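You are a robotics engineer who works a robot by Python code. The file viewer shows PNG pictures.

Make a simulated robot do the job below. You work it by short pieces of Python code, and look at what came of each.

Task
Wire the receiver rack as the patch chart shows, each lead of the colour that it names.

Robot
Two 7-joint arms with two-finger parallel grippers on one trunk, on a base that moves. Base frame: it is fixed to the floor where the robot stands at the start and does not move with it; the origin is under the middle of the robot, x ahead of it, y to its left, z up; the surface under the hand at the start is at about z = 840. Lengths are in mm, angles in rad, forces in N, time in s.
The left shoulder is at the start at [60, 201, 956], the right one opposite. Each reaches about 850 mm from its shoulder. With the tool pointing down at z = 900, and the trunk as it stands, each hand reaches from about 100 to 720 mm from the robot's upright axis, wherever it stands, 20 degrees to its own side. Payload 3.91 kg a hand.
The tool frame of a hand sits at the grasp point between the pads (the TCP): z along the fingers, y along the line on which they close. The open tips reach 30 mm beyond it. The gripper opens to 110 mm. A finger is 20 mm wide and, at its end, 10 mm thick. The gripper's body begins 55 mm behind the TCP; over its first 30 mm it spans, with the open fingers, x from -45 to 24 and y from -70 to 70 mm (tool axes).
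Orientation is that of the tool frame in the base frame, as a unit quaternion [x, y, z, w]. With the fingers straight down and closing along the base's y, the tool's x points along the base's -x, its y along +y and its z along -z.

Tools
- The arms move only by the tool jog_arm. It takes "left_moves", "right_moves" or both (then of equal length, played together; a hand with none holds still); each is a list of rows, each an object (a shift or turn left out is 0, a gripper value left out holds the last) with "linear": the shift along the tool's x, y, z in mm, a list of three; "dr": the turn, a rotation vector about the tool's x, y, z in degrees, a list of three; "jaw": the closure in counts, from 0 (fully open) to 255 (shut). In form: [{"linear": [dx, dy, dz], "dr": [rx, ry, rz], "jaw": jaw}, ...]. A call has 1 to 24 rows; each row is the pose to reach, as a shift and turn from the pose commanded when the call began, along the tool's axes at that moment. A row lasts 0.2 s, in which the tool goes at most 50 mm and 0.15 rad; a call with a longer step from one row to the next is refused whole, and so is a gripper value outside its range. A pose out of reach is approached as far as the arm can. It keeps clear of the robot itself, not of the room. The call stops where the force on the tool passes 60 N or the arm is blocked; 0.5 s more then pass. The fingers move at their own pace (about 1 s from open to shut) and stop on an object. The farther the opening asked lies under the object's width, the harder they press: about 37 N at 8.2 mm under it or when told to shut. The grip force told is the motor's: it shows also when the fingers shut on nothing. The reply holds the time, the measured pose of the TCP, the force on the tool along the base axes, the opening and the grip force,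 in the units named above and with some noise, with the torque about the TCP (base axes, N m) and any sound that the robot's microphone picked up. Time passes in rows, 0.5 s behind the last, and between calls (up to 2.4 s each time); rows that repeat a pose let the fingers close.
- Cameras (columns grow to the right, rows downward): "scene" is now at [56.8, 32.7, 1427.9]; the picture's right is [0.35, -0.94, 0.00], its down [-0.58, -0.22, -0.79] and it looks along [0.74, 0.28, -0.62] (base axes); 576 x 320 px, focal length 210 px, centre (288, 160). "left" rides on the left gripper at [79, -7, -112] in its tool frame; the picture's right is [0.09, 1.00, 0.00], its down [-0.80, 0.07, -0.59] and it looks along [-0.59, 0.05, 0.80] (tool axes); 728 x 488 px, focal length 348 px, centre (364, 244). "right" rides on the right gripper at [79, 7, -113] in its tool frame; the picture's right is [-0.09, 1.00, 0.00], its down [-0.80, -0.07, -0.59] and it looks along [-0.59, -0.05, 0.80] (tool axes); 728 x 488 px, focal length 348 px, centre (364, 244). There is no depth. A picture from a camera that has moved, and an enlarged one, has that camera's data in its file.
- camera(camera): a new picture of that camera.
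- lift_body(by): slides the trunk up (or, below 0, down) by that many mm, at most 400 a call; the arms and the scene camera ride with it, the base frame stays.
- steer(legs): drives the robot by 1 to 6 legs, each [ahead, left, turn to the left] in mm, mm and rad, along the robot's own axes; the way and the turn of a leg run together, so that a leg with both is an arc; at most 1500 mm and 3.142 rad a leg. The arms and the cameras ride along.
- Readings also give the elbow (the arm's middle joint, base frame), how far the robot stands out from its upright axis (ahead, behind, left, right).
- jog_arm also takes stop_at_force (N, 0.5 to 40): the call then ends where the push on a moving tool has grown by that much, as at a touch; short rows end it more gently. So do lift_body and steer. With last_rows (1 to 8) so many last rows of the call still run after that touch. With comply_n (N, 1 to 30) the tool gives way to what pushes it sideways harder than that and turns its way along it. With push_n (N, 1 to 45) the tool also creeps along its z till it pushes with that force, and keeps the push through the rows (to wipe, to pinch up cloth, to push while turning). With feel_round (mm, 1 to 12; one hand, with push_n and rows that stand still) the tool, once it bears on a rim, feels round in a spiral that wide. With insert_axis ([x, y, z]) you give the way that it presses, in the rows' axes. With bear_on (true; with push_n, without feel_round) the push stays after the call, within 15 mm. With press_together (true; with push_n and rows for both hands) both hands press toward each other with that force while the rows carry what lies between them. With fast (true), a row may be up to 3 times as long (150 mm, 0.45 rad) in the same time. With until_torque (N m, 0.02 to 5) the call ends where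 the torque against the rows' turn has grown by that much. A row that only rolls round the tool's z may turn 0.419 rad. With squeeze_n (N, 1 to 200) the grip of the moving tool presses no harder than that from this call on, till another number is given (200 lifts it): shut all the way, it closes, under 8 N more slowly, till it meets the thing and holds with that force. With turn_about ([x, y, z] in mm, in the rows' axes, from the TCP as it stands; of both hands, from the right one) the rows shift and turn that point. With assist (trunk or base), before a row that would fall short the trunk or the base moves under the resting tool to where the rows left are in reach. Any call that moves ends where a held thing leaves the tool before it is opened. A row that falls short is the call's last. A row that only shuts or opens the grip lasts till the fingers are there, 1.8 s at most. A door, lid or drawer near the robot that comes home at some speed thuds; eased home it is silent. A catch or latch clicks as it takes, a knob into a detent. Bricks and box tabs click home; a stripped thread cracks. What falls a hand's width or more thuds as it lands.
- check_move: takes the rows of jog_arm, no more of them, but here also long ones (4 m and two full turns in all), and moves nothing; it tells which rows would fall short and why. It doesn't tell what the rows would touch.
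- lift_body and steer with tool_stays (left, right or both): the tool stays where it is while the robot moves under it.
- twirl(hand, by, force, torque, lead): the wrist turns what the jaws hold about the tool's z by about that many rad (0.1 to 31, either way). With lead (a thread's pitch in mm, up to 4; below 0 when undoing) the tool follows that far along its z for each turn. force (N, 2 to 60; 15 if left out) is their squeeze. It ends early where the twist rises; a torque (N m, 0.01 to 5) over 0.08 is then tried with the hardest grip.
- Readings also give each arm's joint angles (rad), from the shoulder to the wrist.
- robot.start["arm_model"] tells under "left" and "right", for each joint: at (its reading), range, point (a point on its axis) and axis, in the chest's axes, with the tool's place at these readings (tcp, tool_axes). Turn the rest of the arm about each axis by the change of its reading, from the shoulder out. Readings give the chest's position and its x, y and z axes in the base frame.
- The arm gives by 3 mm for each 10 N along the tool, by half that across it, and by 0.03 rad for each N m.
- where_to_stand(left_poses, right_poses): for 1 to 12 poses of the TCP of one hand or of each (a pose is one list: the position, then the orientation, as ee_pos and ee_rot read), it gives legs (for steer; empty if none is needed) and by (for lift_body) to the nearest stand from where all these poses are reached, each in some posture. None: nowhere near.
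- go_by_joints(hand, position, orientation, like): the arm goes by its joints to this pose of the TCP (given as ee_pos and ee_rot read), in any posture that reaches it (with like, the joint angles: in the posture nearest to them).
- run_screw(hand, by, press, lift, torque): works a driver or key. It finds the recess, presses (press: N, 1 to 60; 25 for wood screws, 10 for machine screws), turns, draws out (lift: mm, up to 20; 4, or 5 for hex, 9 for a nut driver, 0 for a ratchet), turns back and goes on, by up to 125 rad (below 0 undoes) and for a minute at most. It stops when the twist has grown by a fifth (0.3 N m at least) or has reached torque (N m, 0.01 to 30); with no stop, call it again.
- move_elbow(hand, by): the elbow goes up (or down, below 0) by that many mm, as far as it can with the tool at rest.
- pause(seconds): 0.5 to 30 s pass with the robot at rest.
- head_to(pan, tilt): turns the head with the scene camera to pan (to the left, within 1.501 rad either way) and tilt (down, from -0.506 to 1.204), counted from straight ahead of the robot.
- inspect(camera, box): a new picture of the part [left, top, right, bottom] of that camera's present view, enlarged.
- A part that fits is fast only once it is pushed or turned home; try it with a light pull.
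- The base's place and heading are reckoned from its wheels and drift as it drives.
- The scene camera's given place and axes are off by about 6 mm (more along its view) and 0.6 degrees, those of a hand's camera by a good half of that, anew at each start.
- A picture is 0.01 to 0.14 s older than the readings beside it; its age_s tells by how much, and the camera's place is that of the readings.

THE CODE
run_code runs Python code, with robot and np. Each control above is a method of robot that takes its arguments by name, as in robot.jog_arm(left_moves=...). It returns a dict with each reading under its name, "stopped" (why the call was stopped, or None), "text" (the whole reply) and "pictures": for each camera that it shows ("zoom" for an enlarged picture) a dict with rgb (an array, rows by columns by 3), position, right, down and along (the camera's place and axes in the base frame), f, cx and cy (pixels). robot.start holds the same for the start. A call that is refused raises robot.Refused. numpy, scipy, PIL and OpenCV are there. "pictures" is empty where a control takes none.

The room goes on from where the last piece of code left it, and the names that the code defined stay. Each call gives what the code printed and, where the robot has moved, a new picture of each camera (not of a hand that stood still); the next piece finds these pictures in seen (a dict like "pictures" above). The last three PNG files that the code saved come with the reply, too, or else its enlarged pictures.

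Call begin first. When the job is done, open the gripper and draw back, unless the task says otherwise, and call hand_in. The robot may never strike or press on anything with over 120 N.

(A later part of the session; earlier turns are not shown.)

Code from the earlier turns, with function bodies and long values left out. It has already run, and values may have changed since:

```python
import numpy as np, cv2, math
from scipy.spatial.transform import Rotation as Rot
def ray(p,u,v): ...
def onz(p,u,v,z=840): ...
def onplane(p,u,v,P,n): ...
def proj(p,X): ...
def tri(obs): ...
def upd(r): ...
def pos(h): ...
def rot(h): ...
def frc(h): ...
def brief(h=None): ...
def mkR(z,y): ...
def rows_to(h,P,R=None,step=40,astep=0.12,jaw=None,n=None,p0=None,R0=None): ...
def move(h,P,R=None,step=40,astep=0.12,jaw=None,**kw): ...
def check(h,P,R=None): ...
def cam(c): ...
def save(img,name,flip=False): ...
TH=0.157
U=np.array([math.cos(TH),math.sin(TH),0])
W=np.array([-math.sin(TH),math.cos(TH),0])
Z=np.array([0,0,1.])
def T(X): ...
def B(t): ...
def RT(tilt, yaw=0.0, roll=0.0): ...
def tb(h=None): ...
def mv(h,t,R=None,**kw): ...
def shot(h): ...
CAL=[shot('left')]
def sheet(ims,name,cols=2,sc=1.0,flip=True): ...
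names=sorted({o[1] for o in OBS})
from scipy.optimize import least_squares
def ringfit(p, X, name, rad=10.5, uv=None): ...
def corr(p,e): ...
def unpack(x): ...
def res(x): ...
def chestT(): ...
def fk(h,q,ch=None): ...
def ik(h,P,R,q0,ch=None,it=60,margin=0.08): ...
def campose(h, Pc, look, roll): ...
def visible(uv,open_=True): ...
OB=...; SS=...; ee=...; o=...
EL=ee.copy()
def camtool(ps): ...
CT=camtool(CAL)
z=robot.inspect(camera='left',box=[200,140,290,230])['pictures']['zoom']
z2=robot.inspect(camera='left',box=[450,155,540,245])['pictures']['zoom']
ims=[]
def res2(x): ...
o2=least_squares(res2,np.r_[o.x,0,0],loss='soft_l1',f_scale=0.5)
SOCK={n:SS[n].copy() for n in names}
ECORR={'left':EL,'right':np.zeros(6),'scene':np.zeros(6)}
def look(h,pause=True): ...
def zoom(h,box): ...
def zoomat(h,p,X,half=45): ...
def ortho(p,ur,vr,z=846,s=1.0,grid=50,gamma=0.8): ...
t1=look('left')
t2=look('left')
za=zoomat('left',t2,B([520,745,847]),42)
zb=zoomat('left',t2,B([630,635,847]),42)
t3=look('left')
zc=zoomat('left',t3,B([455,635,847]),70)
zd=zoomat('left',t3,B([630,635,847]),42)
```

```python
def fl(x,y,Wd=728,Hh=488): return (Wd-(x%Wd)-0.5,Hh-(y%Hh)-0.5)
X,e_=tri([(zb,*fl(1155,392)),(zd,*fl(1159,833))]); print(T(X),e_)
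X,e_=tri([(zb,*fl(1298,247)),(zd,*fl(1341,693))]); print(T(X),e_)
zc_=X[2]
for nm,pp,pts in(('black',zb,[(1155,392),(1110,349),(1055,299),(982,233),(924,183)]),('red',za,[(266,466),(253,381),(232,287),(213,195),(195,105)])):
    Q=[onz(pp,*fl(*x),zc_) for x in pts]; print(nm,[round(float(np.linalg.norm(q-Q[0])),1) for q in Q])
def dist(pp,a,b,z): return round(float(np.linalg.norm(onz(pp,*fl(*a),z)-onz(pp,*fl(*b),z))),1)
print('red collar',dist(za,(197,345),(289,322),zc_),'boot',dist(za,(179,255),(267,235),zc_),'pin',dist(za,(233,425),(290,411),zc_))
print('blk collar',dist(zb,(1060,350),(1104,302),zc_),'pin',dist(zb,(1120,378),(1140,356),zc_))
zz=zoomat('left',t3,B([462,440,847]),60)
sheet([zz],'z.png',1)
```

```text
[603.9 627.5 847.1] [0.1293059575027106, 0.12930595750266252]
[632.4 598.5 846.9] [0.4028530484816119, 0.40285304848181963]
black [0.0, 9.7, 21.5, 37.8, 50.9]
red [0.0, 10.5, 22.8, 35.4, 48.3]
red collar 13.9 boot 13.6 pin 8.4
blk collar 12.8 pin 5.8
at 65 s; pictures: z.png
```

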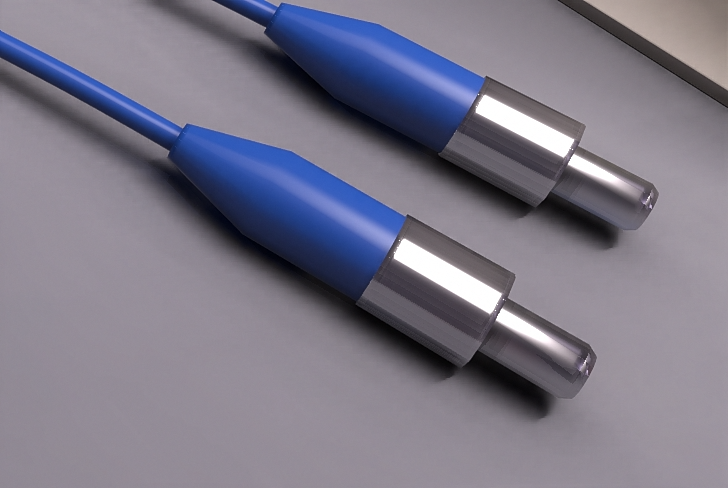

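```python
r=mv('left',[520,640,1060],RT(25,-20))
P,R=campose('left',B([560,680,1080]),B([600,200,980]),0); print(T(P),T(R.as_matrix()[:,2]*100))
r=move('left',P,R); tb('left'); side=look('left'); 
check('right',B([640,0,1250]),RT(30))
r=mv('right',[600,0,1290],RT(25)); tb('right'); rb=look('right')
side2=look('left')
sheet([side2,rb],'z.png',2)
```

```text
[ 571.1  544.  1096.4] [  7.3 -87.8 -47.3]
left T [ 570.2  545.1 1096.1] z [0.073, -0.877, -0.475] y [0.996, 0.04, 0.079] F [ 0.5 -0.6  0.6] w 110.2 gf 0.0 q [0.29, 0.51, -0.03, 1.7, 0.78, 1.24, -2.3] elb [ 314.3  709.8 1395.5]
every row is in reach
right T [ 599.1    0.3 1289.2] z [0.425, 0.004, -0.905] y [-0.002, 1.0, 0.004] F [-0.1 -0.1 -1.1] w 109.8 gf 0.0 q [0.08, 0.12, -0.03, 1.32, -0.28, 1.22, -0.16] elb [ 200.    43.7 1451.9]
at 73 s; pictures: scene, right, left, z.png
```

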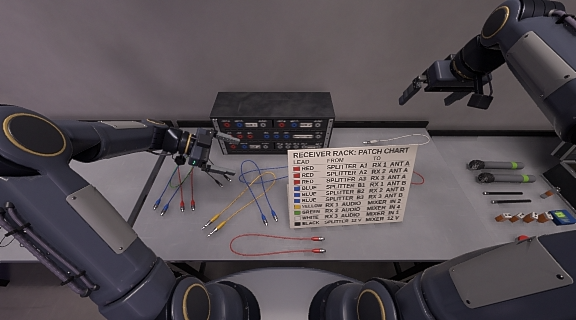

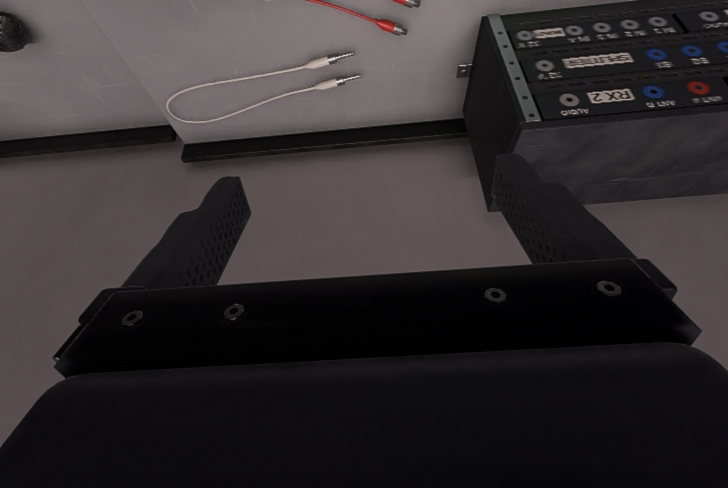

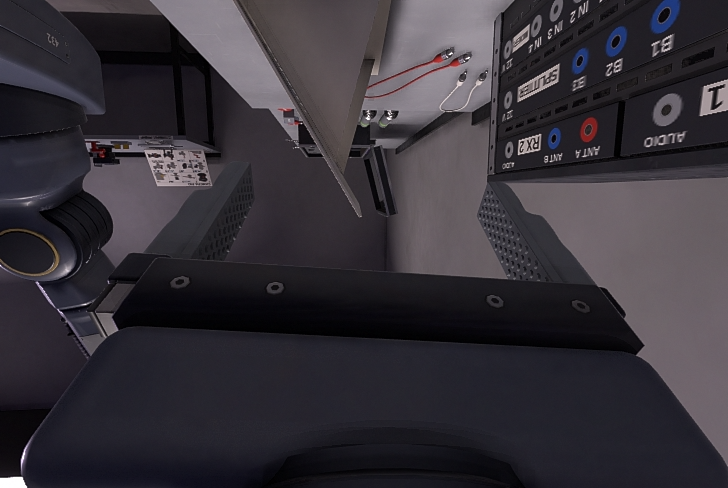

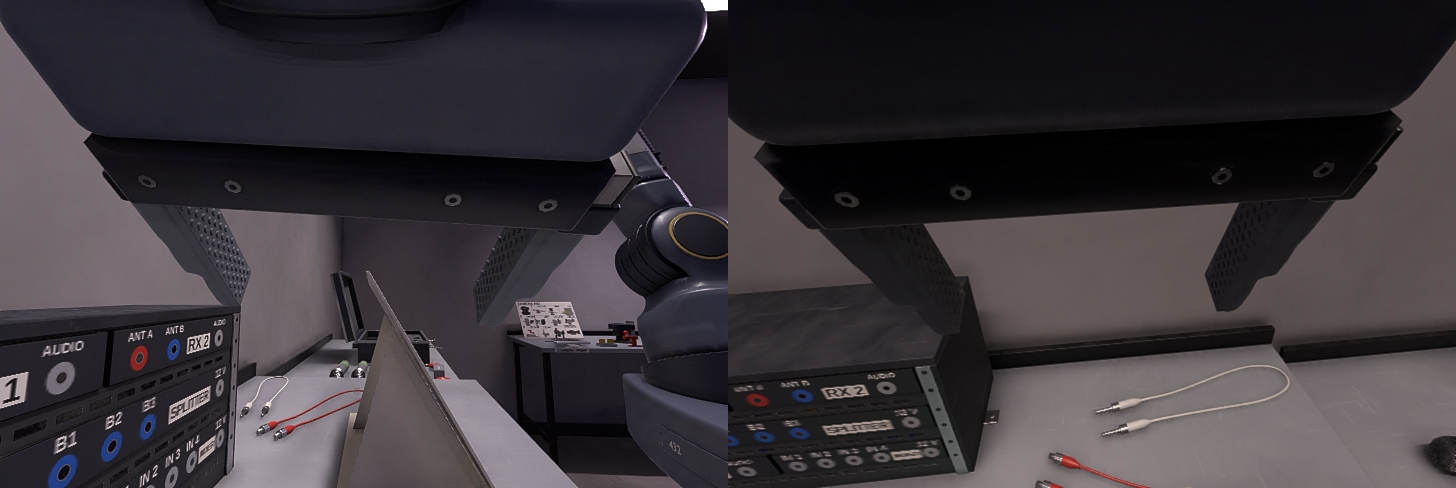

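```python
P,R=campose('left',B([520,620,1330]),B([480,0,1420]),0); print(T(P),T(R.as_matrix()[:,2]*100)); check('left',P,R)
r=mv('right',[600,100,1200],RT(25)); 
P,R=campose('left',B([520,680,1230]),B([500,100,1330]),0); print(T(P),T(R.as_matrix()[:,2]*100)); check('left',P,R)
```

```text
[ 511.9  497.6 1392. ] [ -6.3 -98.8 -14.4]
every row is in reach
[ 515.6  559.1 1295.3] [ -3.4 -99.3 -11.7]
every row is in reach
at 74 s; pictures: scene, right
```

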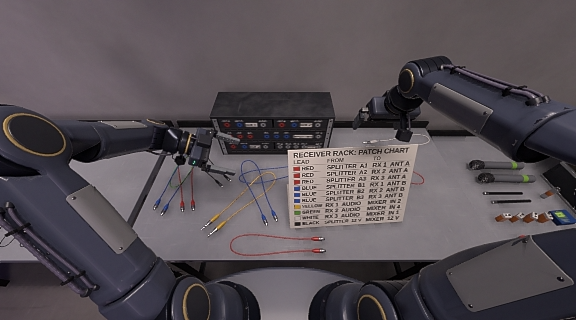

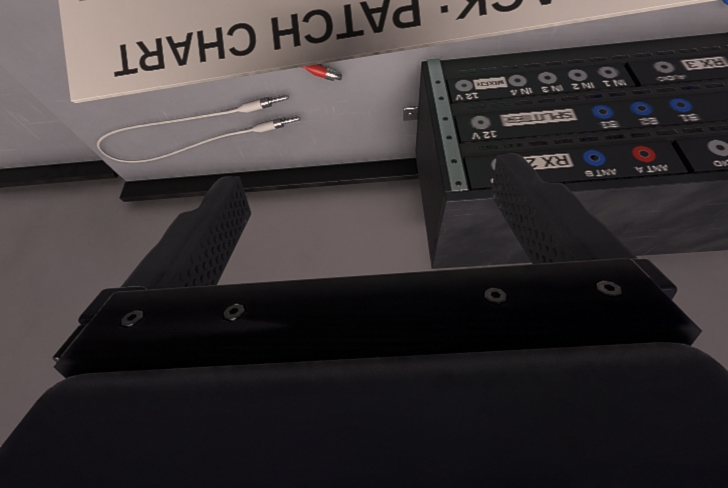

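```python
rb2=look('right')
P,R=campose('left',B([520,620,1300]),B([500,100,1260]),0)
r=move('left',P,R); tb(); pr=look('left')
def planeview(p,O,ex,ey,xr,yr,s=1.0,grid=50,gamma=0.6):
    xs=np.arange(xr[0],xr[1],s); ys=np.arange(yr[1],yr[0],-s); a,b=np.meshgrid(xs,ys)
    P=O+a[...,None]*ex+b[...,None]*ey
    d=P-np.array(p['position']); zz=np.maximum(d@np.array(p['along']),1e-3)
    uu=p['cx']+p['f']*(d@np.array(p['right']))/zz-0.5; vv=p['cy']+p['f']*(d@np.array(p['down']))/zz-0.5
    im=cv2.remap(p['rgb'],uu.astype(np.float32),vv.astype(np.float32),cv2.INTER_CUBIC)
    im=np.clip(255*(im/255.)**gamma,0,255).astype(np.uint8); ov=im.copy()
    for y in range(int(math.ceil(yr[0]/grid)*grid),int(yr[1])+1,grid):
        j=int(round((yr[1]-y)/s)); cv2.line(ov,(0,j),(im.shape[1],j),(255,255,0),1)
        for k in(im,ov): cv2.putText(k,str(y),(2,j-2),0,0.4,(255,255,255),1)
    for x in range(int(math.ceil(xr[0]/grid)*grid),int(xr[1])+1,grid):
        i=int(round((x-xr[0])/s)); cv2.line(ov,(i,0),(i,im.shape[0]),(255,255,0),1)
        for k in(im,ov): cv2.putText(k,str(x),(i+2,12),0,0.4,(255,255,255),1)
    return cv2.addWeighted(im,0.7,ov,0.3,0)
Rr=rot('right').as_matrix()
zz=zoomat('left',pr,pos('right')-Rr[:,2]*110+Rr[:,0]*30,125)
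save(planeview(zz,pos('right'),Rr[:,0],-Rr[:,2],(-120,260),(-50,290),s=0.5),'z.png')
```

```text
left T [ 514.8  486.3 1336.5] z [-0.037, -0.934, -0.356] y [0.994, -0.07, 0.081] F [-0.1 -0.7  0.2] w 110.2 gf 0.0 q [0.12, 0.16, 0.11, 1.54, 0.84, 1.54, -1.77] elb [ 209.4  685.2 1448. ]
right T [ 600.9  100.1 1201.1] z [0.425, -0.004, -0.905] y [-0.0, 1.0, -0.004] F [ 0.1 -0.5  0.2] w 109.8 gf 0.0 q [-0.06, 0.15, 0.02, 1.66, -0.45, 0.94, 0.2] elb [ 209.    49.8 1449.8]
at 77 s; pictures: scene, left, z.png
```

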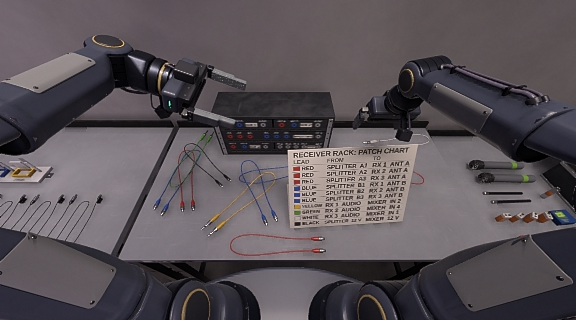

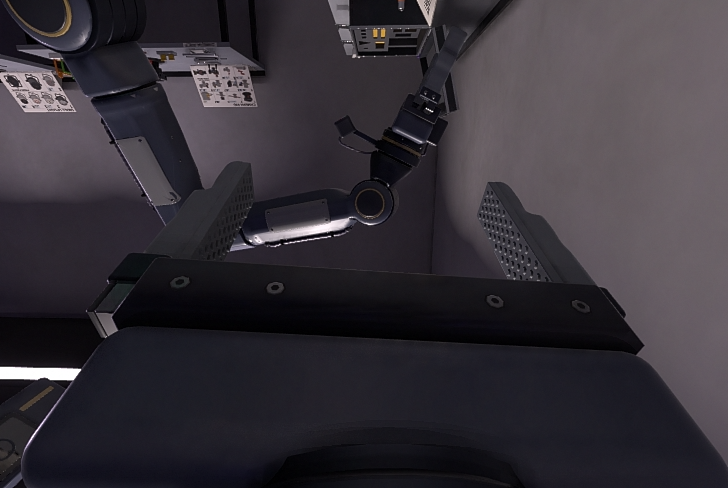

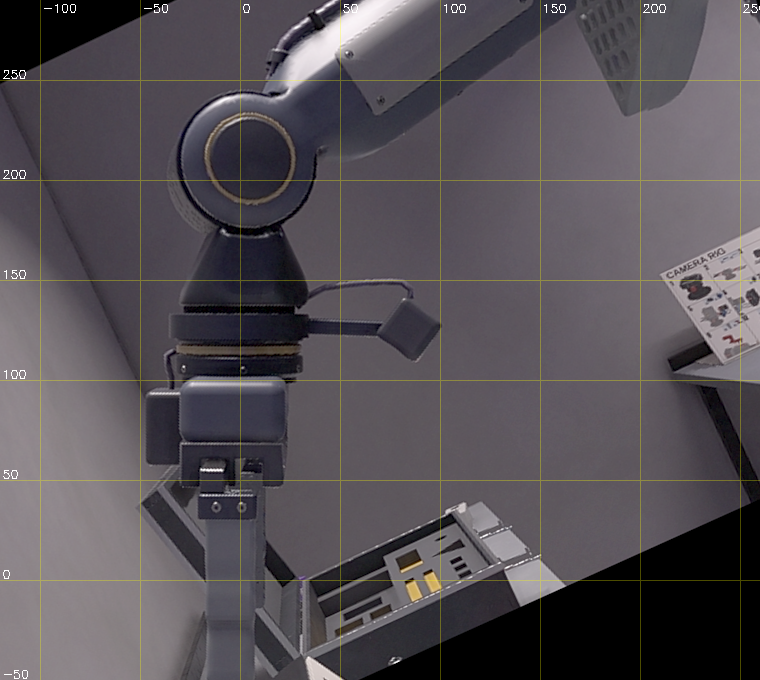

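```python
r=mv('left',[520,600,1200],rot('left'))
P,R=campose('left',B([520,700,1040]),B([520,350,970]),0); print(T(P),T(R.as_matrix()[:,2]*100))
r=move('left',P,R); tb('left'); c1=look('left')
save(planeview(c1,B([0,357,0]),U,Z,(380,720),(820,1130),s=0.5),'z1.png')
r=mv('right',[600,120,1290],RT(-10)); tb('right'); c2=look('right')
sc=look('scene'); CH0=zoom('scene',[265,135,445,235])
save(CH0,'chart0.png')
```

```text
[ 519.8  563.6 1057.4] [  0.  -88.5 -46.6]
left T [ 519.4  563.7 1058.7] z [-0.007, -0.887, -0.461] y [0.996, -0.049, 0.079] F [-0.2 -0.8 -0.3] w 110.2 gf 0.1 q [0.35, 0.52, -0.08, 1.8, 0.73, 1.29, -2.48] elb [ 315.8  720.  1391.4]
right T [ 600.   119.3 1288.3] z [-0.176, 0.0, -0.984] y [0.002, 1.0, -0.0] F [-0.1 -0.1 -0.3] w 109.8 gf 0.1 q [-0.15, 0.54, 0.04, 0.83, -0.35, 1.99, 0.11] elb [ 329.4   87.9 1416.6]
at 84 s; pictures: scene, right, left, z1.png, chart0.png
```

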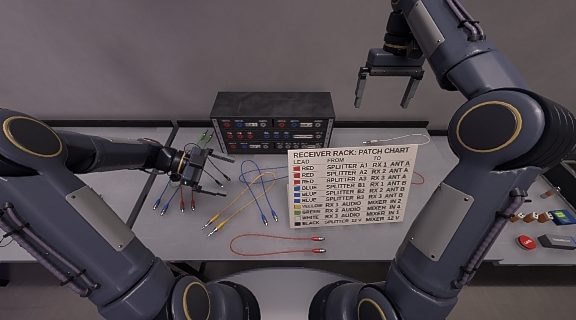

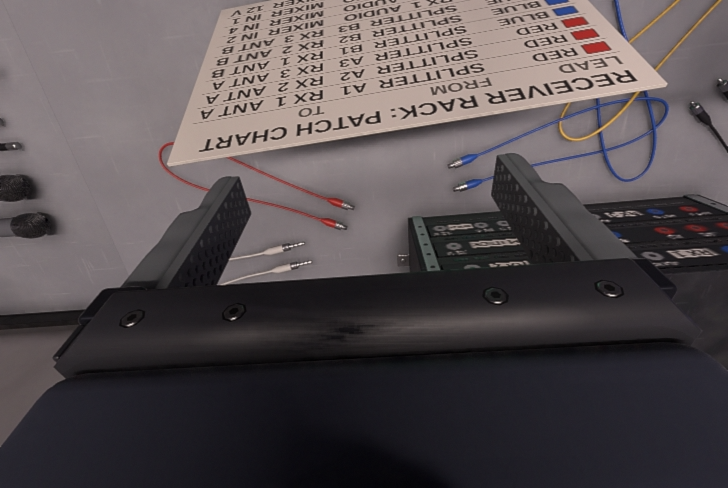

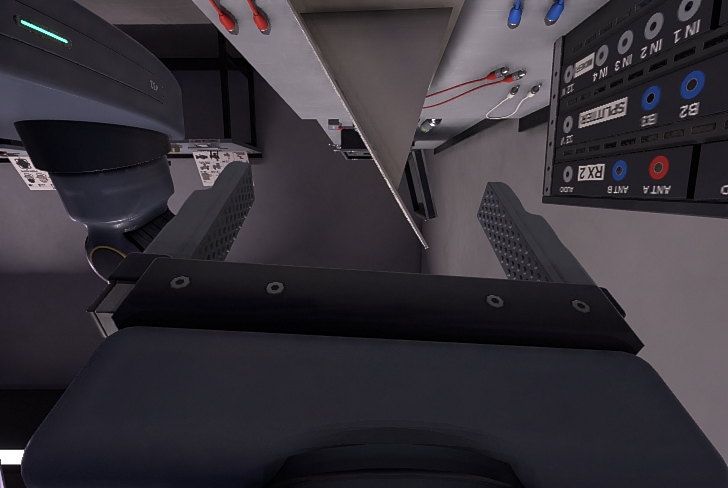

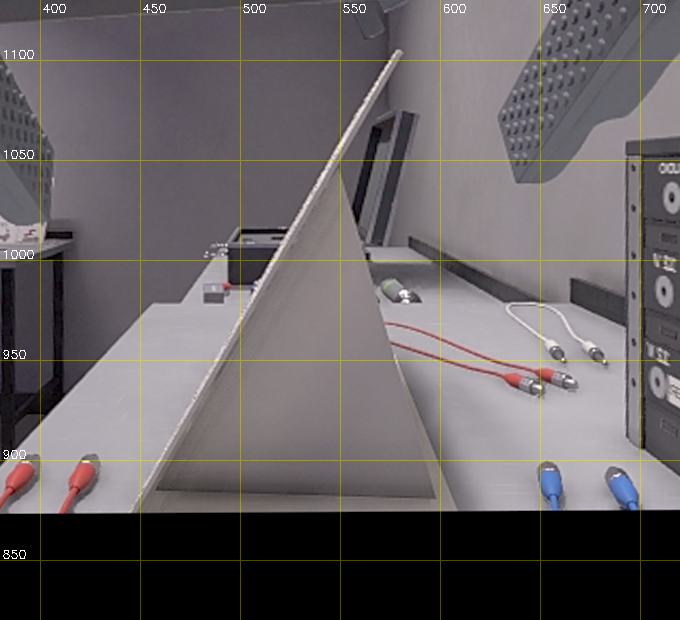

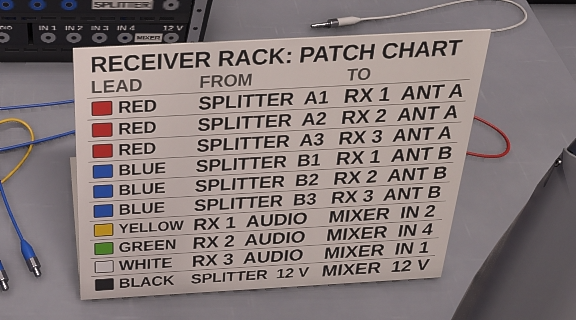

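```python
A_=[];B_=[]
for i in range(6):
    p=look('left'); A_.append(pos('left')); B_.append(np.r_[p['position'],1000*p['along']])
print(np.round(np.std(A_,0),2).tolist(),np.round(np.std(B_,0),2).tolist())
r=mv('right',[450,-60,1280],RT(10))
def JAW(w): return int(round(255*(1-w/110.)))
r=mv('left',[470,560,1080],RT(25,-80))
check('left',B([370,400,960]),RT(10,-90))
r=mv('left',[380,420,1000],RT(10,-90)); tb('left'); p=look('left')
save(ortho(p,(300,480),(200,460),z=847.5,s=0.35),'o1.png')
```

```text
[0.0, 0.0, 0.0] [0.0, 0.0, 0.0, 0.05, 0.0, 0.0]
every row is in reach
left T [ 378.2  418.1 1000.6] z [0.007, -0.172, -0.985] y [1.0, -0.004, 0.008] F [-0.1  0.1 -0.2] w 110.2 gf 0.1 q [-0.64, 0.4, -0.13, 2.34, -0.22, 0.5, -0.86] elb [ 263.7  599.7 1455.4]
at 93 s; pictures: scene, right, left, o1.png
```

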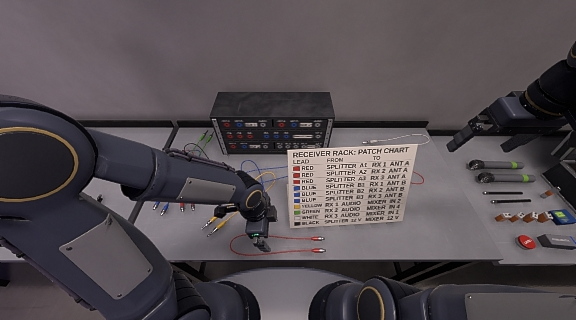

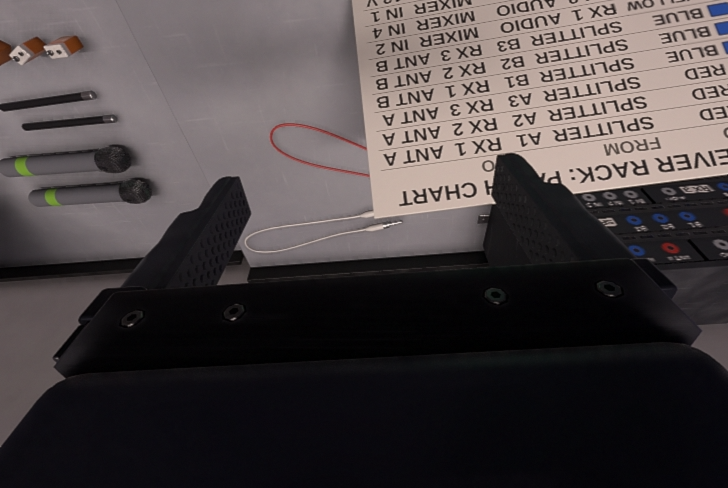

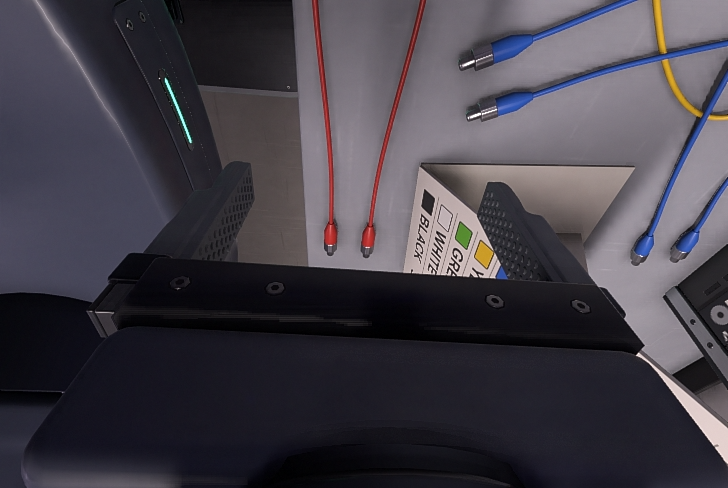

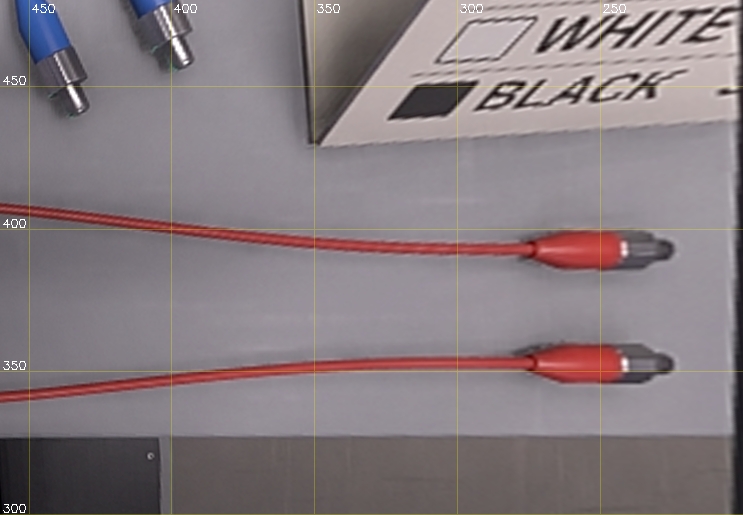

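```python
from scipy.optimize import minimize
TZ=840.5
PL={'coax':dict(pin=11,rp=4.2,col=12,rc=7,cyl=12.5,rb=6.8,tap=13,re=2.8,back=22.5),
    'dc':dict(pin=10,rp=2.8,col=12,rc=6.5,cyl=16,rb=6.3,tap=13,re=2.6,back=24),
    'jack':dict(pin=30,rp=3.2,col=12,rc=7,cyl=25,rb=6.8,tap=13,re=2.8,back=27)}
KIND=dict(red='coax',blue='coax',black='dc',yellow='jack',green='jack',white='jack')
def projN(p,X):
    d=X-np.array(p['position']); z=d@np.array(p['along'])
    return np.c_[p['cx']+p['f']*(d@np.array(p['right']))/z,p['cy']+p['f']*(d@np.array(p['down']))/z]
_an=np.linspace(0,2*np.pi,24,endpoint=False)
def parts(p,tip,d,k):
    m=PL[k]; e1=np.cross(d,[0,0,1.]); e1/=np.linalg.norm(e1); e2=np.cross(d,e1)
    cir=lambda s,r: tip-d*s+r*(np.cos(_an)[:,None]*e1+np.sin(_an)[:,None]*e2)
    a=m['pin'];b=a+m['col'];c=b+m['cyl'];e_=c+m['tap']
    H=lambda L: cv2.convexHull((projN(p,np.vstack([cir(*x) for x in L]))-0.5).astype(np.float32))[:,0]
    return dict(pin=H([(0,m['rp']-1.2),(1.2,m['rp']),(a,m['rp'])]),col=H([(a,m['rc']),(b,m['rc'])]),boot=H([(b,m['rb']),(c,m['rb']),(e_,m['re'])]),cab=H([(e_,1.7),(e_+6,1.7)]))
def hd(deg): return Rot.from_euler('z',TH+math.radians(deg)).apply([1.,0,0])
def colmap(rgb,colour):
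    f=cv2.GaussianBlur(rgb,(0,0),1.0).astype(np.float32)+4; R_,G_,B_=f[...,0],f[...,1],f[...,2]; s=f.sum(2)
    if colour=='red': x=(R_-0.5*(G_+B_))/s; return np.clip((x-0.06)/0.12,0,1)
    if colour=='blue': x=(B_-R_)/s; return np.clip((x-0.08)/0.12,0,1)
    if colour=='yellow': x=(0.5*(R_+G_)-B_)/s; return np.clip((x-0.05)/0.12,0,1)
    if colour=='green': x=(G_-0.5*(R_+B_))/s; return np.clip((x-0.03)/0.1,0,1)
    if colour=='white': x=(R_-B_)/s; return np.clip((x+0.002)/0.014,0,1)*(s>np.percentile(s,30))
    if colour=='black': med=np.percentile(s,70); return np.clip((0.62*med-s)/(0.15*med),0,1)
def fitplug(p,colour,t0,h0,span=5):
    k=KIND[colour]; zc=TZ+PL[k]['rc']; M=colmap(p['rgb'],colour)*2-1
    M=cv2.resize(M,None,fx=0.5,fy=0.5,interpolation=cv2.INTER_AREA); q=dict(p,f=p['f']/2,cx=p['cx']/2,cy=p['cy']/2)
    def cost(x):
        tip=B([x[0],x[1],zc])+hd(x[2])*(PL[k]['pin']+20); d=hd(x[2]); P=parts(q,tip,d,k); m=np.zeros(M.shape,np.uint8)
        cv2.fillConvexPoly(m,np.round(P['boot']*16).astype(np.int32),255,cv2.LINE_AA,4)
        if (np.array(p['position'])-B([x[0],x[1],zc]))@d>0: cv2.fillConvexPoly(m,np.round(P['col']*16).astype(np.int32),0,cv2.LINE_AA,4)
        return -float((M*m).sum())/255
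    c0=np.array(t0[:2],float)-T(hd(h0))[:2]*(PL[k]['pin']+20)
    best=min(((cost([c0[0]+a,c0[1]+b,h0+c]),[c0[0]+a,c0[1]+b,h0+c]) for a in np.linspace(-span,span,5) for b in np.linspace(-span,span,5) for c in(-8,0,8)))[1]
    o=minimize(cost,best,method='Nelder-Mead',options=dict(initial_simplex=np.array(best)+np.array([[0,0,0],[1.5,0,0],[0,1.5,0],[0,0,4]]),xatol=0.03,fatol=0.5))
    x=o.x; return T(B([x[0],x[1],zc])+hd(x[2])*(PL[k]['pin']+20)),float(x[2])
def overlay(p,tip,d,k,gamma=0.75,socks=()):
    im=np.clip(255*(p['rgb']/255.)**gamma,0,255).astype(np.uint8)
    if tip is not None:
        for n,Hh in parts(p,tip,d,k).items():
            if n!='cab': cv2.polylines(im,[np.round(Hh*16).astype(np.int32)],True,(0,255,255),1,cv2.LINE_AA,4)
    for X in socks:
        for r_ in(4.3,10.5):
            c=projN(p,X+r_*(np.cos(_an)[:,None]*W+np.sin(_an)[:,None]*Z))-0.5
            cv2.polylines(im,[np.round(c*16).astype(np.int32)],True,(0,255,0),1,cv2.LINE_AA,4)
    return im
def grasp_pose(tipT,head,k,tilt,clear=1.0,back=None):
    m=PL[k]; R=RT(tilt,head); C=B(tipT)-hd(head)*(m['pin']+(back or m['back'])); C[2]=TZ+clear
    return C-R.apply([10,0,30]),R
def hover(h,colour,tipT,head,tilt,up=45,w=110,span=5,**kw):
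    k=KIND[colour]; P,R=grasp_pose(tipT,head,k,tilt)
    r=move(h,P+Z*up,R,jaw=JAW(w),**kw); p=look(h)
    c=B([tipT[0],tipT[1],TZ+7])-hd(head)*(PL[k]['pin']+16)
    zz=zoomat(h,p,c,50 if k!='jack' else 60)
    t,hh=fitplug(zz,colour,tipT,head,span); print('plug',t,round(hh,1)); tb(h)
    save(overlay(zz,B(t),hd(hh),k),'fit.png',True)
    return t,hh
t,hh=hover('left','red',[352.5,224,847.5],-90,28,up=60,w=60)
```

```text
plug [354.3 229.1 847.5] -88.9
left T [353.4 274.8 935.3] z [-0.004, -0.45, -0.893] y [1.0, -0.006, -0.001] F [-0.3 -0.1 -0.3] w 59.9 gf 0.1 q [-0.64, 0.83, 0.12, 2.26, -0.08, -0.02, -0.78] elb [ 357.8  503.4 1400.6]
at 95 s; pictures: scene, left, fit.png
```

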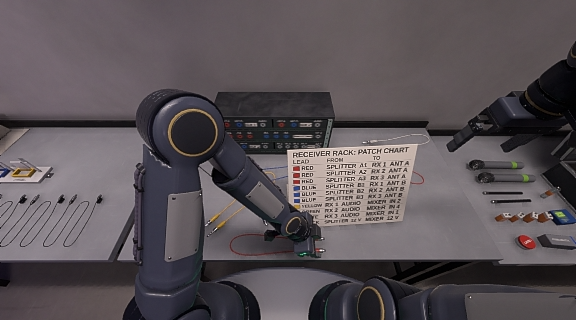

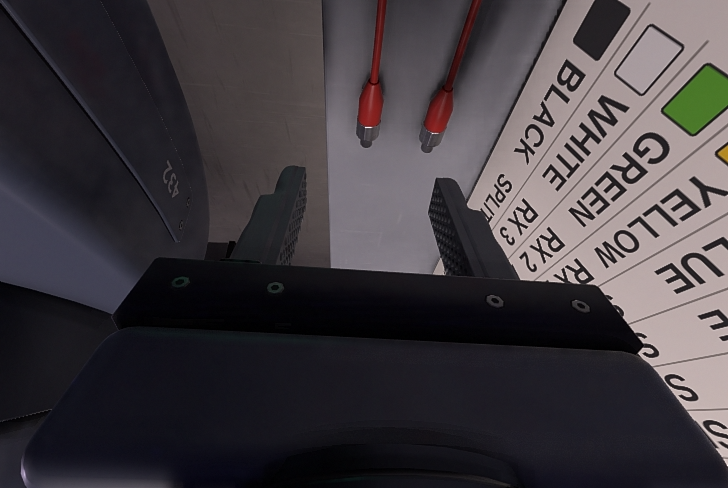

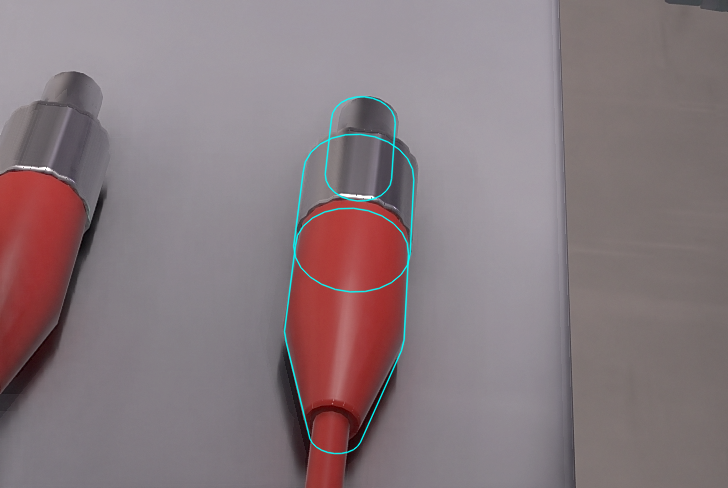

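```python
def fitplug(p,colour,t0,h0,span=5):
    k=KIND[colour]; zc=TZ+PL[k]['rc']; M=colmap(p['rgb'],colour)*2-1
    M=cv2.resize(M,None,fx=0.5,fy=0.5,interpolation=cv2.INTER_AREA); q=dict(p,f=p['f']/2,cx=p['cx']/2,cy=p['cy']/2)
    def cost(x):
        tip=B([x[0],x[1],zc])+hd(x[2])*(PL[k]['pin']+20); d=hd(x[2]); P=parts(q,tip,d,k); m=np.zeros(M.shape,np.uint8)
        cv2.fillConvexPoly(m,np.round(P['boot']*16).astype(np.int32),255,cv2.LINE_8,4)
        cv2.fillConvexPoly(m,np.round(P['cab']*16).astype(np.int32),255,cv2.LINE_8,4)
        if (np.array(p['position'])-B([x[0],x[1],zc]))@d>0: cv2.fillConvexPoly(m,np.round(P['col']*16).astype(np.int32),0,cv2.LINE_8,4)
        return -float((M*m).sum())/255
    c0=np.array(t0[:2],float)-T(hd(h0))[:2]*(PL[k]['pin']+20); ng=max(5,int(span/1.5)|1)
    best=min(((cost([c0[0]+a,c0[1]+b,h0+c]),[c0[0]+a,c0[1]+b,h0+c]) for a in np.linspace(-span,span,ng) for b in np.linspace(-span,span,ng) for c in(-8,0,8)))[1]
    for rep in range(2):
        o=minimize(cost,best,method='Nelder-Mead',options=dict(initial_simplex=np.array(best)+np.array([[0,0,0],[1.5,0,0],[0,1.5,0],[0,0,4]])*(1 if rep==0 else -0.7),xatol=0.03,fatol=0.5)); best=o.x
    x=o.x; return T(B([x[0],x[1],zc])+hd(x[2])*(PL[k]['pin']+20)),float(x[2])
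p=look('left',False); zz=zoomat('left',p,B([354,252,847]),50)
t,hh=fitplug(zz,'red',t,hh); print(t,hh); i1=overlay(zz,B(t),hd(hh),'coax')
P,R=grasp_pose(t,hh,'coax',28)
r=move('left',P+Z*18,R,jaw=JAW(27)); tb('left')
def corner(h,x=10): return T(pos(h)+rot(h).apply([x,0,30]))
print(corner('left'),T(P+R.apply([10,0,30])))
r=move('left',P-Z*4,R,step=2,stop_at_force=3); print(r['text']); print(corner('left'))
p=look('left'); zz=zoomat('left',p,B([354,252,847]),60)
sheet([i1,overlay(zz,B(t),hd(hh),'coax')],'fit.png',2)
```

```text
[353.5 227.8 847.5] -90.6598418958877
left T [355.  267.4 892.6] z [-0.005, -0.468, -0.884] y [1.0, -0.005, -0.003] F [ 0.8 -0.3 -0.5] w 26.9 gf 0.0 q [-0.61, 1.0, 0.11, 2.22, -0.11, -0.16, -0.8] elb [ 392.3  476.3 1361.7]
[354.9 262.2 861.4] [353.9 261.3 841.5]
stopped: stopped in row 12 (left hand): the force on the tool changed by as much as was asked; the commanded pose now lies on the row's line, as far along as the tool got
clock: 100.1
left_ee_pos: [308.0, 319.0, 870.7]
left_ee_rot: [0.635, 0.734, -0.159, 0.181]
left_force: [-0.5, -0.7, 0.1]
left_moment: [-0.04, 0.01, -0.02]
left_grip_width: 26.9
left_gripper_force: 0.1
left_joint angles: [-0.595, 1.073, 0.099, 2.206, -0.133, -0.213, -0.817]
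left_elbow: [327.0, 521.4, 1342.1]
right_ee_pos: [454.2, 10.1, 1283.2]
right_ee_rot: [-0.078, 0.993, 0.007, 0.084]
right_force: [0.3, 0.5, 0.0]
right_moment: [0.01, 0.01, 0.0]
right_grip_width: 109.8
right_gripper_force: 0.1
right_joint angles: [0.171, -0.11, -0.148, 1.456, -0.288, 1.515, -0.37]
right_elbow: [113.0, 72.5, 1453.2]
left joints allow a turn about the tool's z of: [3.665, -0.524]
trunk travel left (down, up): [-579.0, 11.0]
robot x, y, heading: [40.1, 372.7, 0.161]
stands out: [383.0, 287.0, 296.0, 496.0]
chest position: [41.7, 374.1, 1135.4]
chest axes: [[0.9868, 0.1621, -0.0012], [-0.1621, 0.9868, 0.0011], [0.0014, -0.0009, 1.0]]
head pan, tilt: [0.002, 0.899]
stopped in row 12 (left hand): the force on the tool changed by as much as was asked; the commanded pose now lies on the row's line, as far along as the tool got
[353.9 261.7 839.5]
at 101 s; pictures: scene, left, fit.png
```

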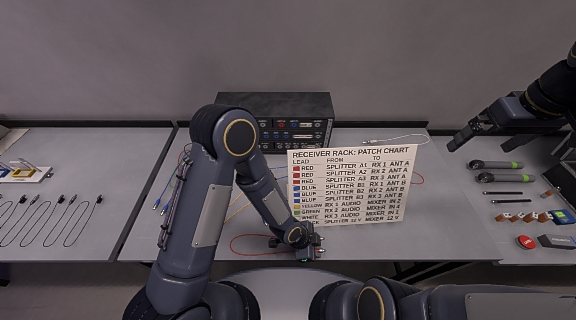

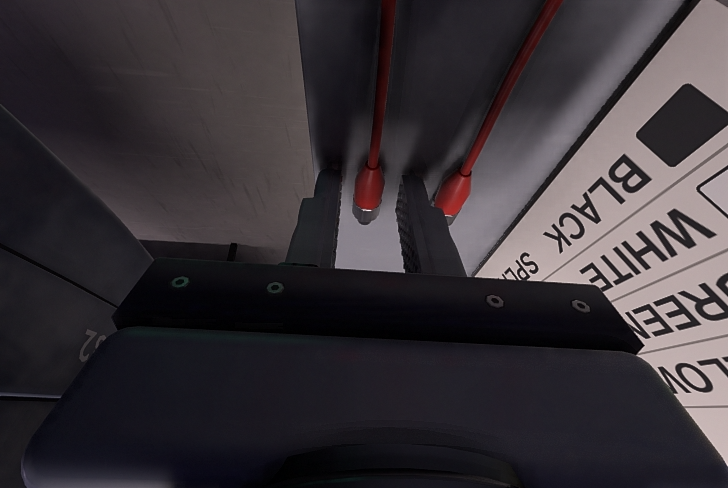

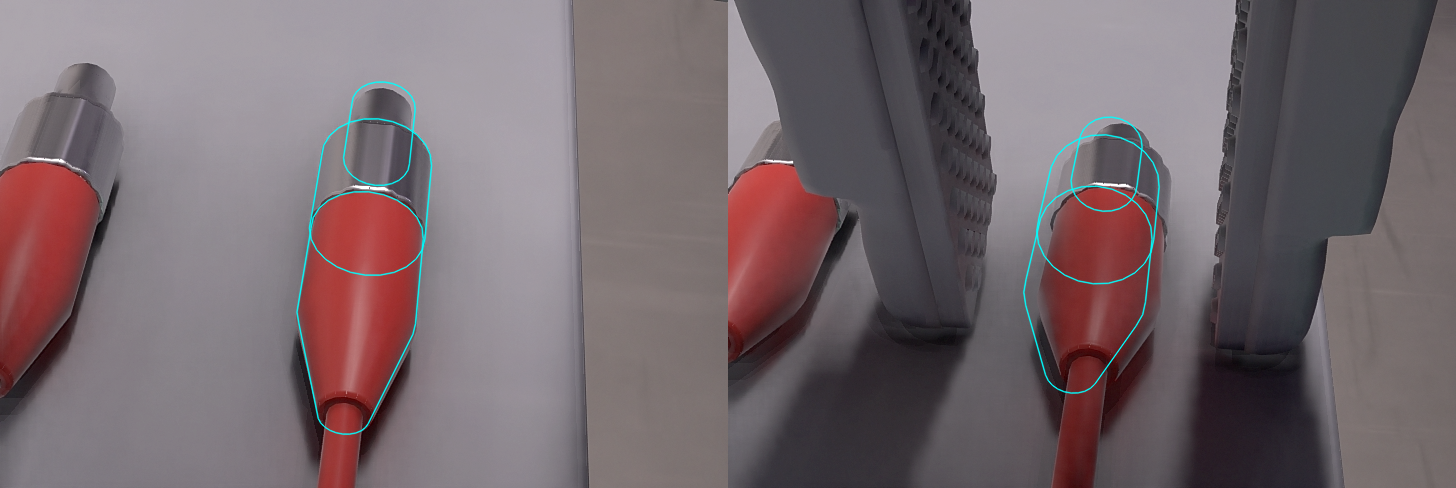

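```python
TZ=840.0
PL['coax'].update(pin=10,col=12,cyl=12.5,tap=12.5)
def rel(h,dT=(0,0,0),n=1,jaw=None,hold=0,**kw):
    d=rot(h).inv().apply(B(dT)); rows=[{'linear':(d*(i+1)/n).tolist()} for i in range(n)]+[{'linear':d.tolist()} for i in range(hold)]
    if jaw is not None:
        for x in rows: x['jaw']=jaw
    r=upd(robot.jog_arm(**{h+'_moves':rows},**kw))
    if r['stopped']: print('stopped:',r['stopped'])
    return r
def snd(r):
    s=[l for l in r['text'].split('\n') if any(w in l.lower() for w in('sound','click','heard','thud'))]
    if s: print('SOUND',s)
r=rel('left',(0,0,0.5)); r=rel('left',jaw=255,hold=3); tb('left'); print(corner('left'))
p=look('left'); zz=zoomat('left',p,B([354,252,847]),60)
t2,h2=fitplug(zz,'red',t,hh,3); print(t2,h2)
i1=overlay(zz,B(t2),hd(h2),'coax')
HT=rot('left').inv().apply(B(t2)-pos('left')); HD=rot('left').inv().apply(hd(h2)); print(HT,np.round(HD,3).tolist())
r=rel('left',(0,0,40),n=4); snd(r); tb('left')
p=look('left'); tipw=pos('left')+rot('left').apply(HT); zz=zoomat('left',p,tipw-rot('left').apply(HD)*25,60)
sheet([i1,overlay(zz,tipw,rot('left').apply(HD),'coax')],'fit.png',2)
```

```text
left T [353.9 267.2 871.2] z [-0.007, -0.473, -0.881] y [1.0, -0.011, -0.002] F [-0.3 -1.1  0.3] w 12.5 gf 37.0 q [-0.58, 1.07, 0.11, 2.21, -0.14, -0.22, -0.82] elb [ 405.6  468.3 1343.7]
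[353.8 261.9 840. ]
[356.1 230.2 847. ] -87.50716795308969
[-21.2   2.6  38.8] [-0.88, 0.055, 0.472]
left T [354.2 265.3 911.3] z [-0.009, -0.474, -0.88] y [1.0, -0.015, -0.002] F [-0.3  0.  -0.2] w 12.5 gf 37.1 q [-0.6, 0.93, 0.13, 2.24, -0.12, -0.11, -0.79] elb [ 380.8  490.9 1379.4]
at 104 s; pictures: scene, left, fit.png
```

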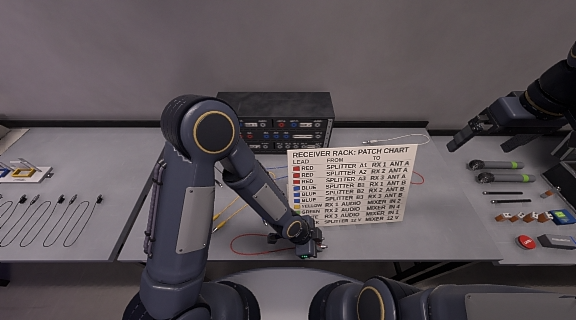

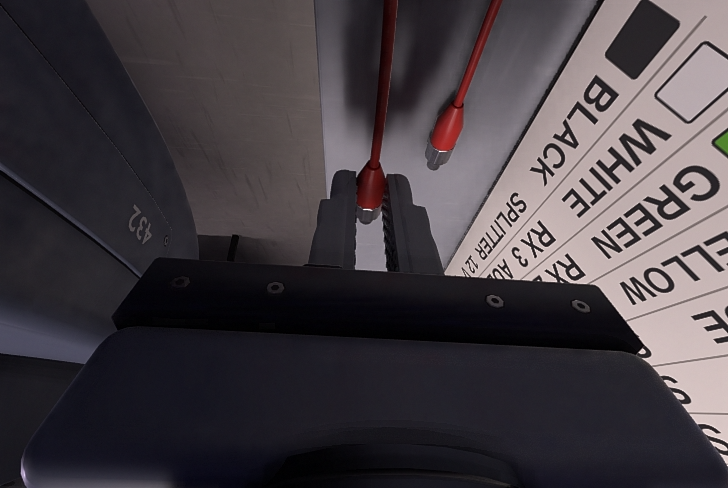

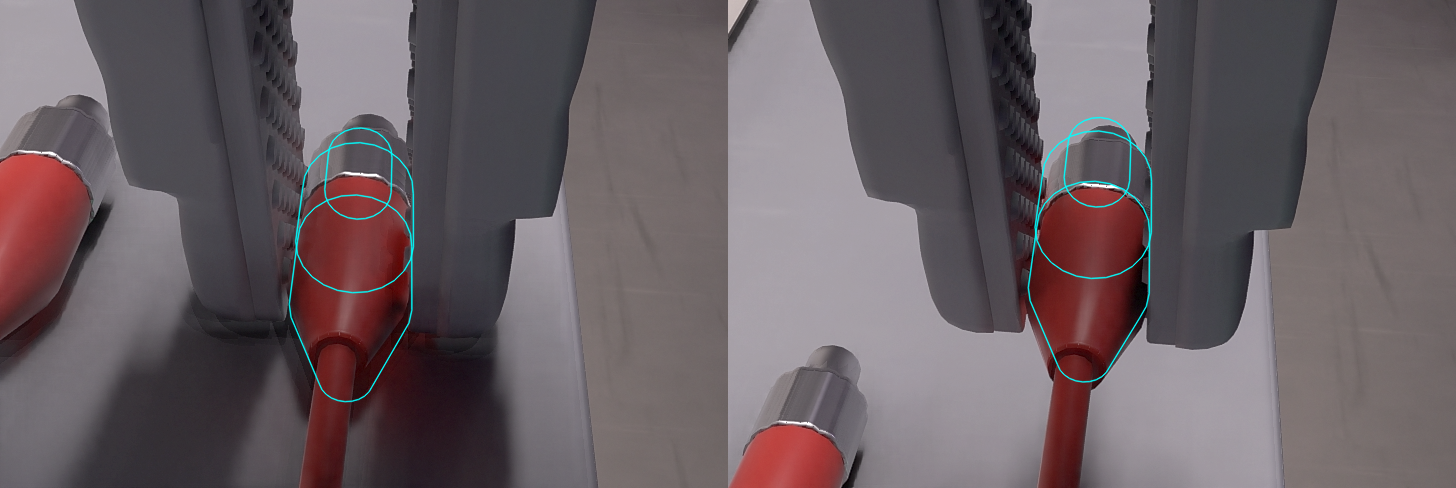

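```python
CTL={'left':corr(CT,EL)}
def toolcam(h,p): return dict(CTL[h],f=p['f'],cx=p['cx'],cy=p['cy'],rgb=p['rgb'])
HBOX={'left':[280,140,459,260]}
def nominal(k,tilt,back=None):
    th=math.radians(tilt); f=np.array([-math.cos(th),0,math.sin(th)]); g=np.array([-math.sin(th),0,-math.cos(th)]); m=PL[k]
    return np.array([10,0,30.])+f*(m['pin']+(back or m['back']))+g*m['rc'],f,g
def inhand(h,colour,tilt,back=None,show='hand.png'):
    k=KIND[colour]; zz=zoom(h,HBOX[h]); q=toolcam(h,zz); tip0,f,g=nominal(k,tilt,back); L=PL[k]['pin']+20; Y=np.array([0,1.,0])
    M=colmap(zz['rgb'],colour)*2-1
    def pose(x):
        d=f+g*x[2]/57.3+Y*x[3]/57.3; d/=np.linalg.norm(d); return tip0-f*L+g*x[0]+Y*x[1]+d*L,d
    def cost(x):
        P=parts(q,*pose(x),k); m=np.zeros(M.shape,np.uint8)
        cv2.fillConvexPoly(m,np.round(P['boot']*16).astype(np.int32),255,cv2.LINE_8,4); cv2.fillConvexPoly(m,np.round(P['cab']*16).astype(np.int32),255,cv2.LINE_8,4)
        return -float((M*m).sum())/255+15*x[3]**2+2*x[2]**2
    best=np.zeros(4)
    for rep in range(3):
        best=minimize(cost,best,method='Nelder-Mead',options=dict(initial_simplex=best+np.vstack([np.zeros(4),np.diag([1,1,3,2.])])*(1,-.7,.4)[rep],xatol=0.02,fatol=0.5)).x
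    tip,d=pose(best); print('inhand up,side,pitch,yaw',np.round(best,2).tolist(),'tip',tip)
    im=overlay(q,tip,d,k)
    if show: save(im,show,True)
    return tip,d,im
HT,HD,im=inhand('left','red',28)
RDIR=hd(math.degrees(0.0039)*-1*0)  # rack normal, refined below
_a=SOCK['R3A']-SOCK['M12']; _a/=np.linalg.norm(_a); RN=np.cross(_a,Z); print(T(RN*1000)); RYAW=math.degrees(math.atan2(T(RN)[1],T(RN)[0])); print(RYAW)
def insR(d):
    # tool rotation which lays the held axis d along the rack's normal, closing line level
    y=np.array([0,1.,0]); y=y-d*(y@d); y/=np.linalg.norm(y); Wn=np.cross(Z,RN)
    return Rot.from_matrix(np.c_[RN,Wn,Z]@np.c_[d,y,np.cross(d,y)].T)
def tip_to(h,X,R,**kw): return move(h,X-R.apply(HT),R,**kw)
def tipT(h): return T(pos(h)+rot(h).apply(HT))
r=mv('left',[370,420,990],RT(28,-80)); snd(r); tb('left')
r=mv('left',[520,560,1000],RT(28,-30)); snd(r); tb('left')
r=tip_to('left',SOCK['R3A']-RN*60+Z*25,insR(HD)); snd(r); tb('left'); print(tipT('left'))
```

```text
inhand up,side,pitch,yaw [0.4, 1.01, 4.57, 1.84] tip [-23.2   2.   36.6]
[1000.     3.9   -0. ]
0.22163122921385936
left T [368.3 421.8 991.5] z [0.082, -0.454, -0.887] y [0.985, 0.172, 0.003] F [-0.3 -0.8  0. ] w 12.5 gf 36.9 q [0.02, 0.37, 0.36, 2.51, -0.21, 0.17, -0.9] elb [ 277.9  675.7 1430.9]
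left T [520.3 559.6 998.5] z [0.409, -0.236, -0.882] y [0.494, 0.87, -0.003] F [ 0.3 -0.2 -0.8] w 12.5 gf 36.9 q [0.01, 0.34, -0.08, 2.24, -0.13, 0.14, -0.56] elb [ 271.5  676.  1434.3]
left T [688.4 599.7 946. ] z [0.398, -0.018, -0.917] y [0.033, 0.999, -0.005] F [-0.7 -1.2  0.4] w 12.5 gf 37.2 q [-0.21, 0.82, -0.41, 1.62, 0.02, 0.31, -0.14] elb [ 398.6  598.8 1372.6]
[724.3 600.4 921.7]
at 110 s; pictures: scene, left, hand.png
```

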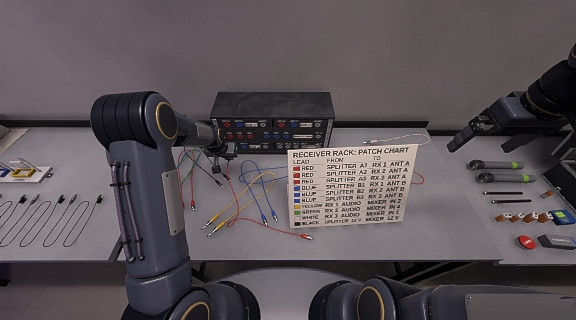

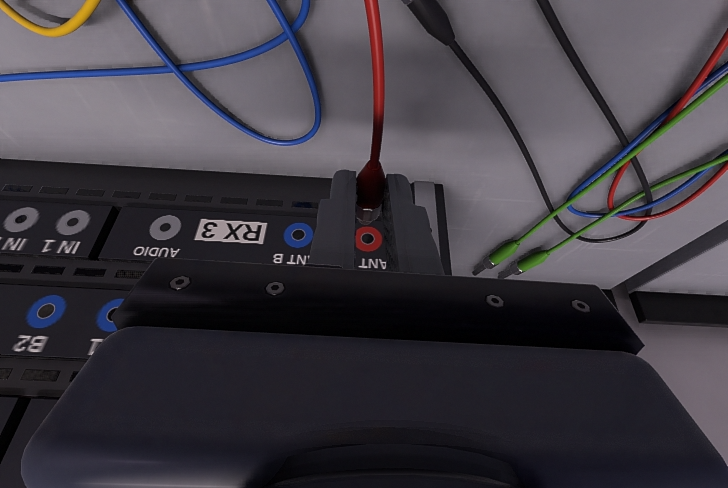

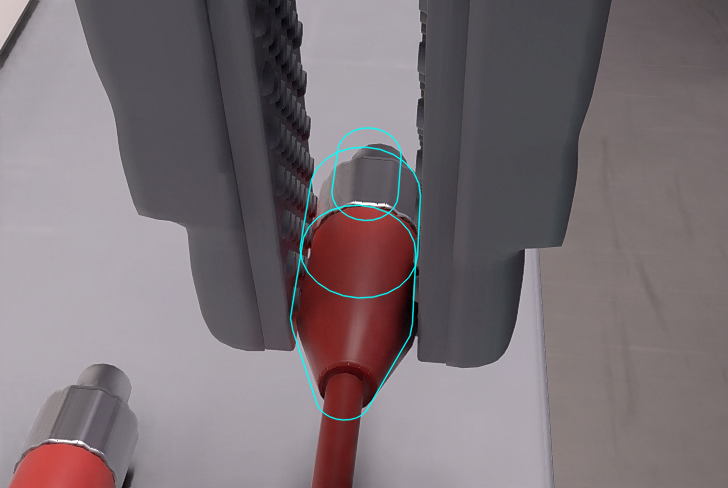

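```python
p=look('left')
zz=zoom('left',[310,160,430,260]); q=toolcam('left',zz)
tip0,f,g=nominal('coax',28)
i1=overlay(q,tip0+[0,0.8,0],f,'coax',gamma=0.55)
i2=overlay(zz,None,None,None,gamma=0.55,socks=[SOCK['R3A'],SOCK['R3B']])
sheet([i1,i2],'fit.png',2)
for n in('R3A','R3B','R3U','IN1','IN2'):
    print(n,ringfit(p,SOCK[n],n)[1:3])
```

```text
R3A (67.3993911743164, array([-1.8,  0.5]))
R3B (69.59969329833984, array([-1.5,  0.5]))
R3U (64.92488098144531, array([-1.5,  0.2]))
IN1 (59.41349792480469, array([-1.8,  0.2]))
IN2 (60.65659713745117, array([-1.8,  0.2]))
at 110 s; pictures: scene, fit.png
```

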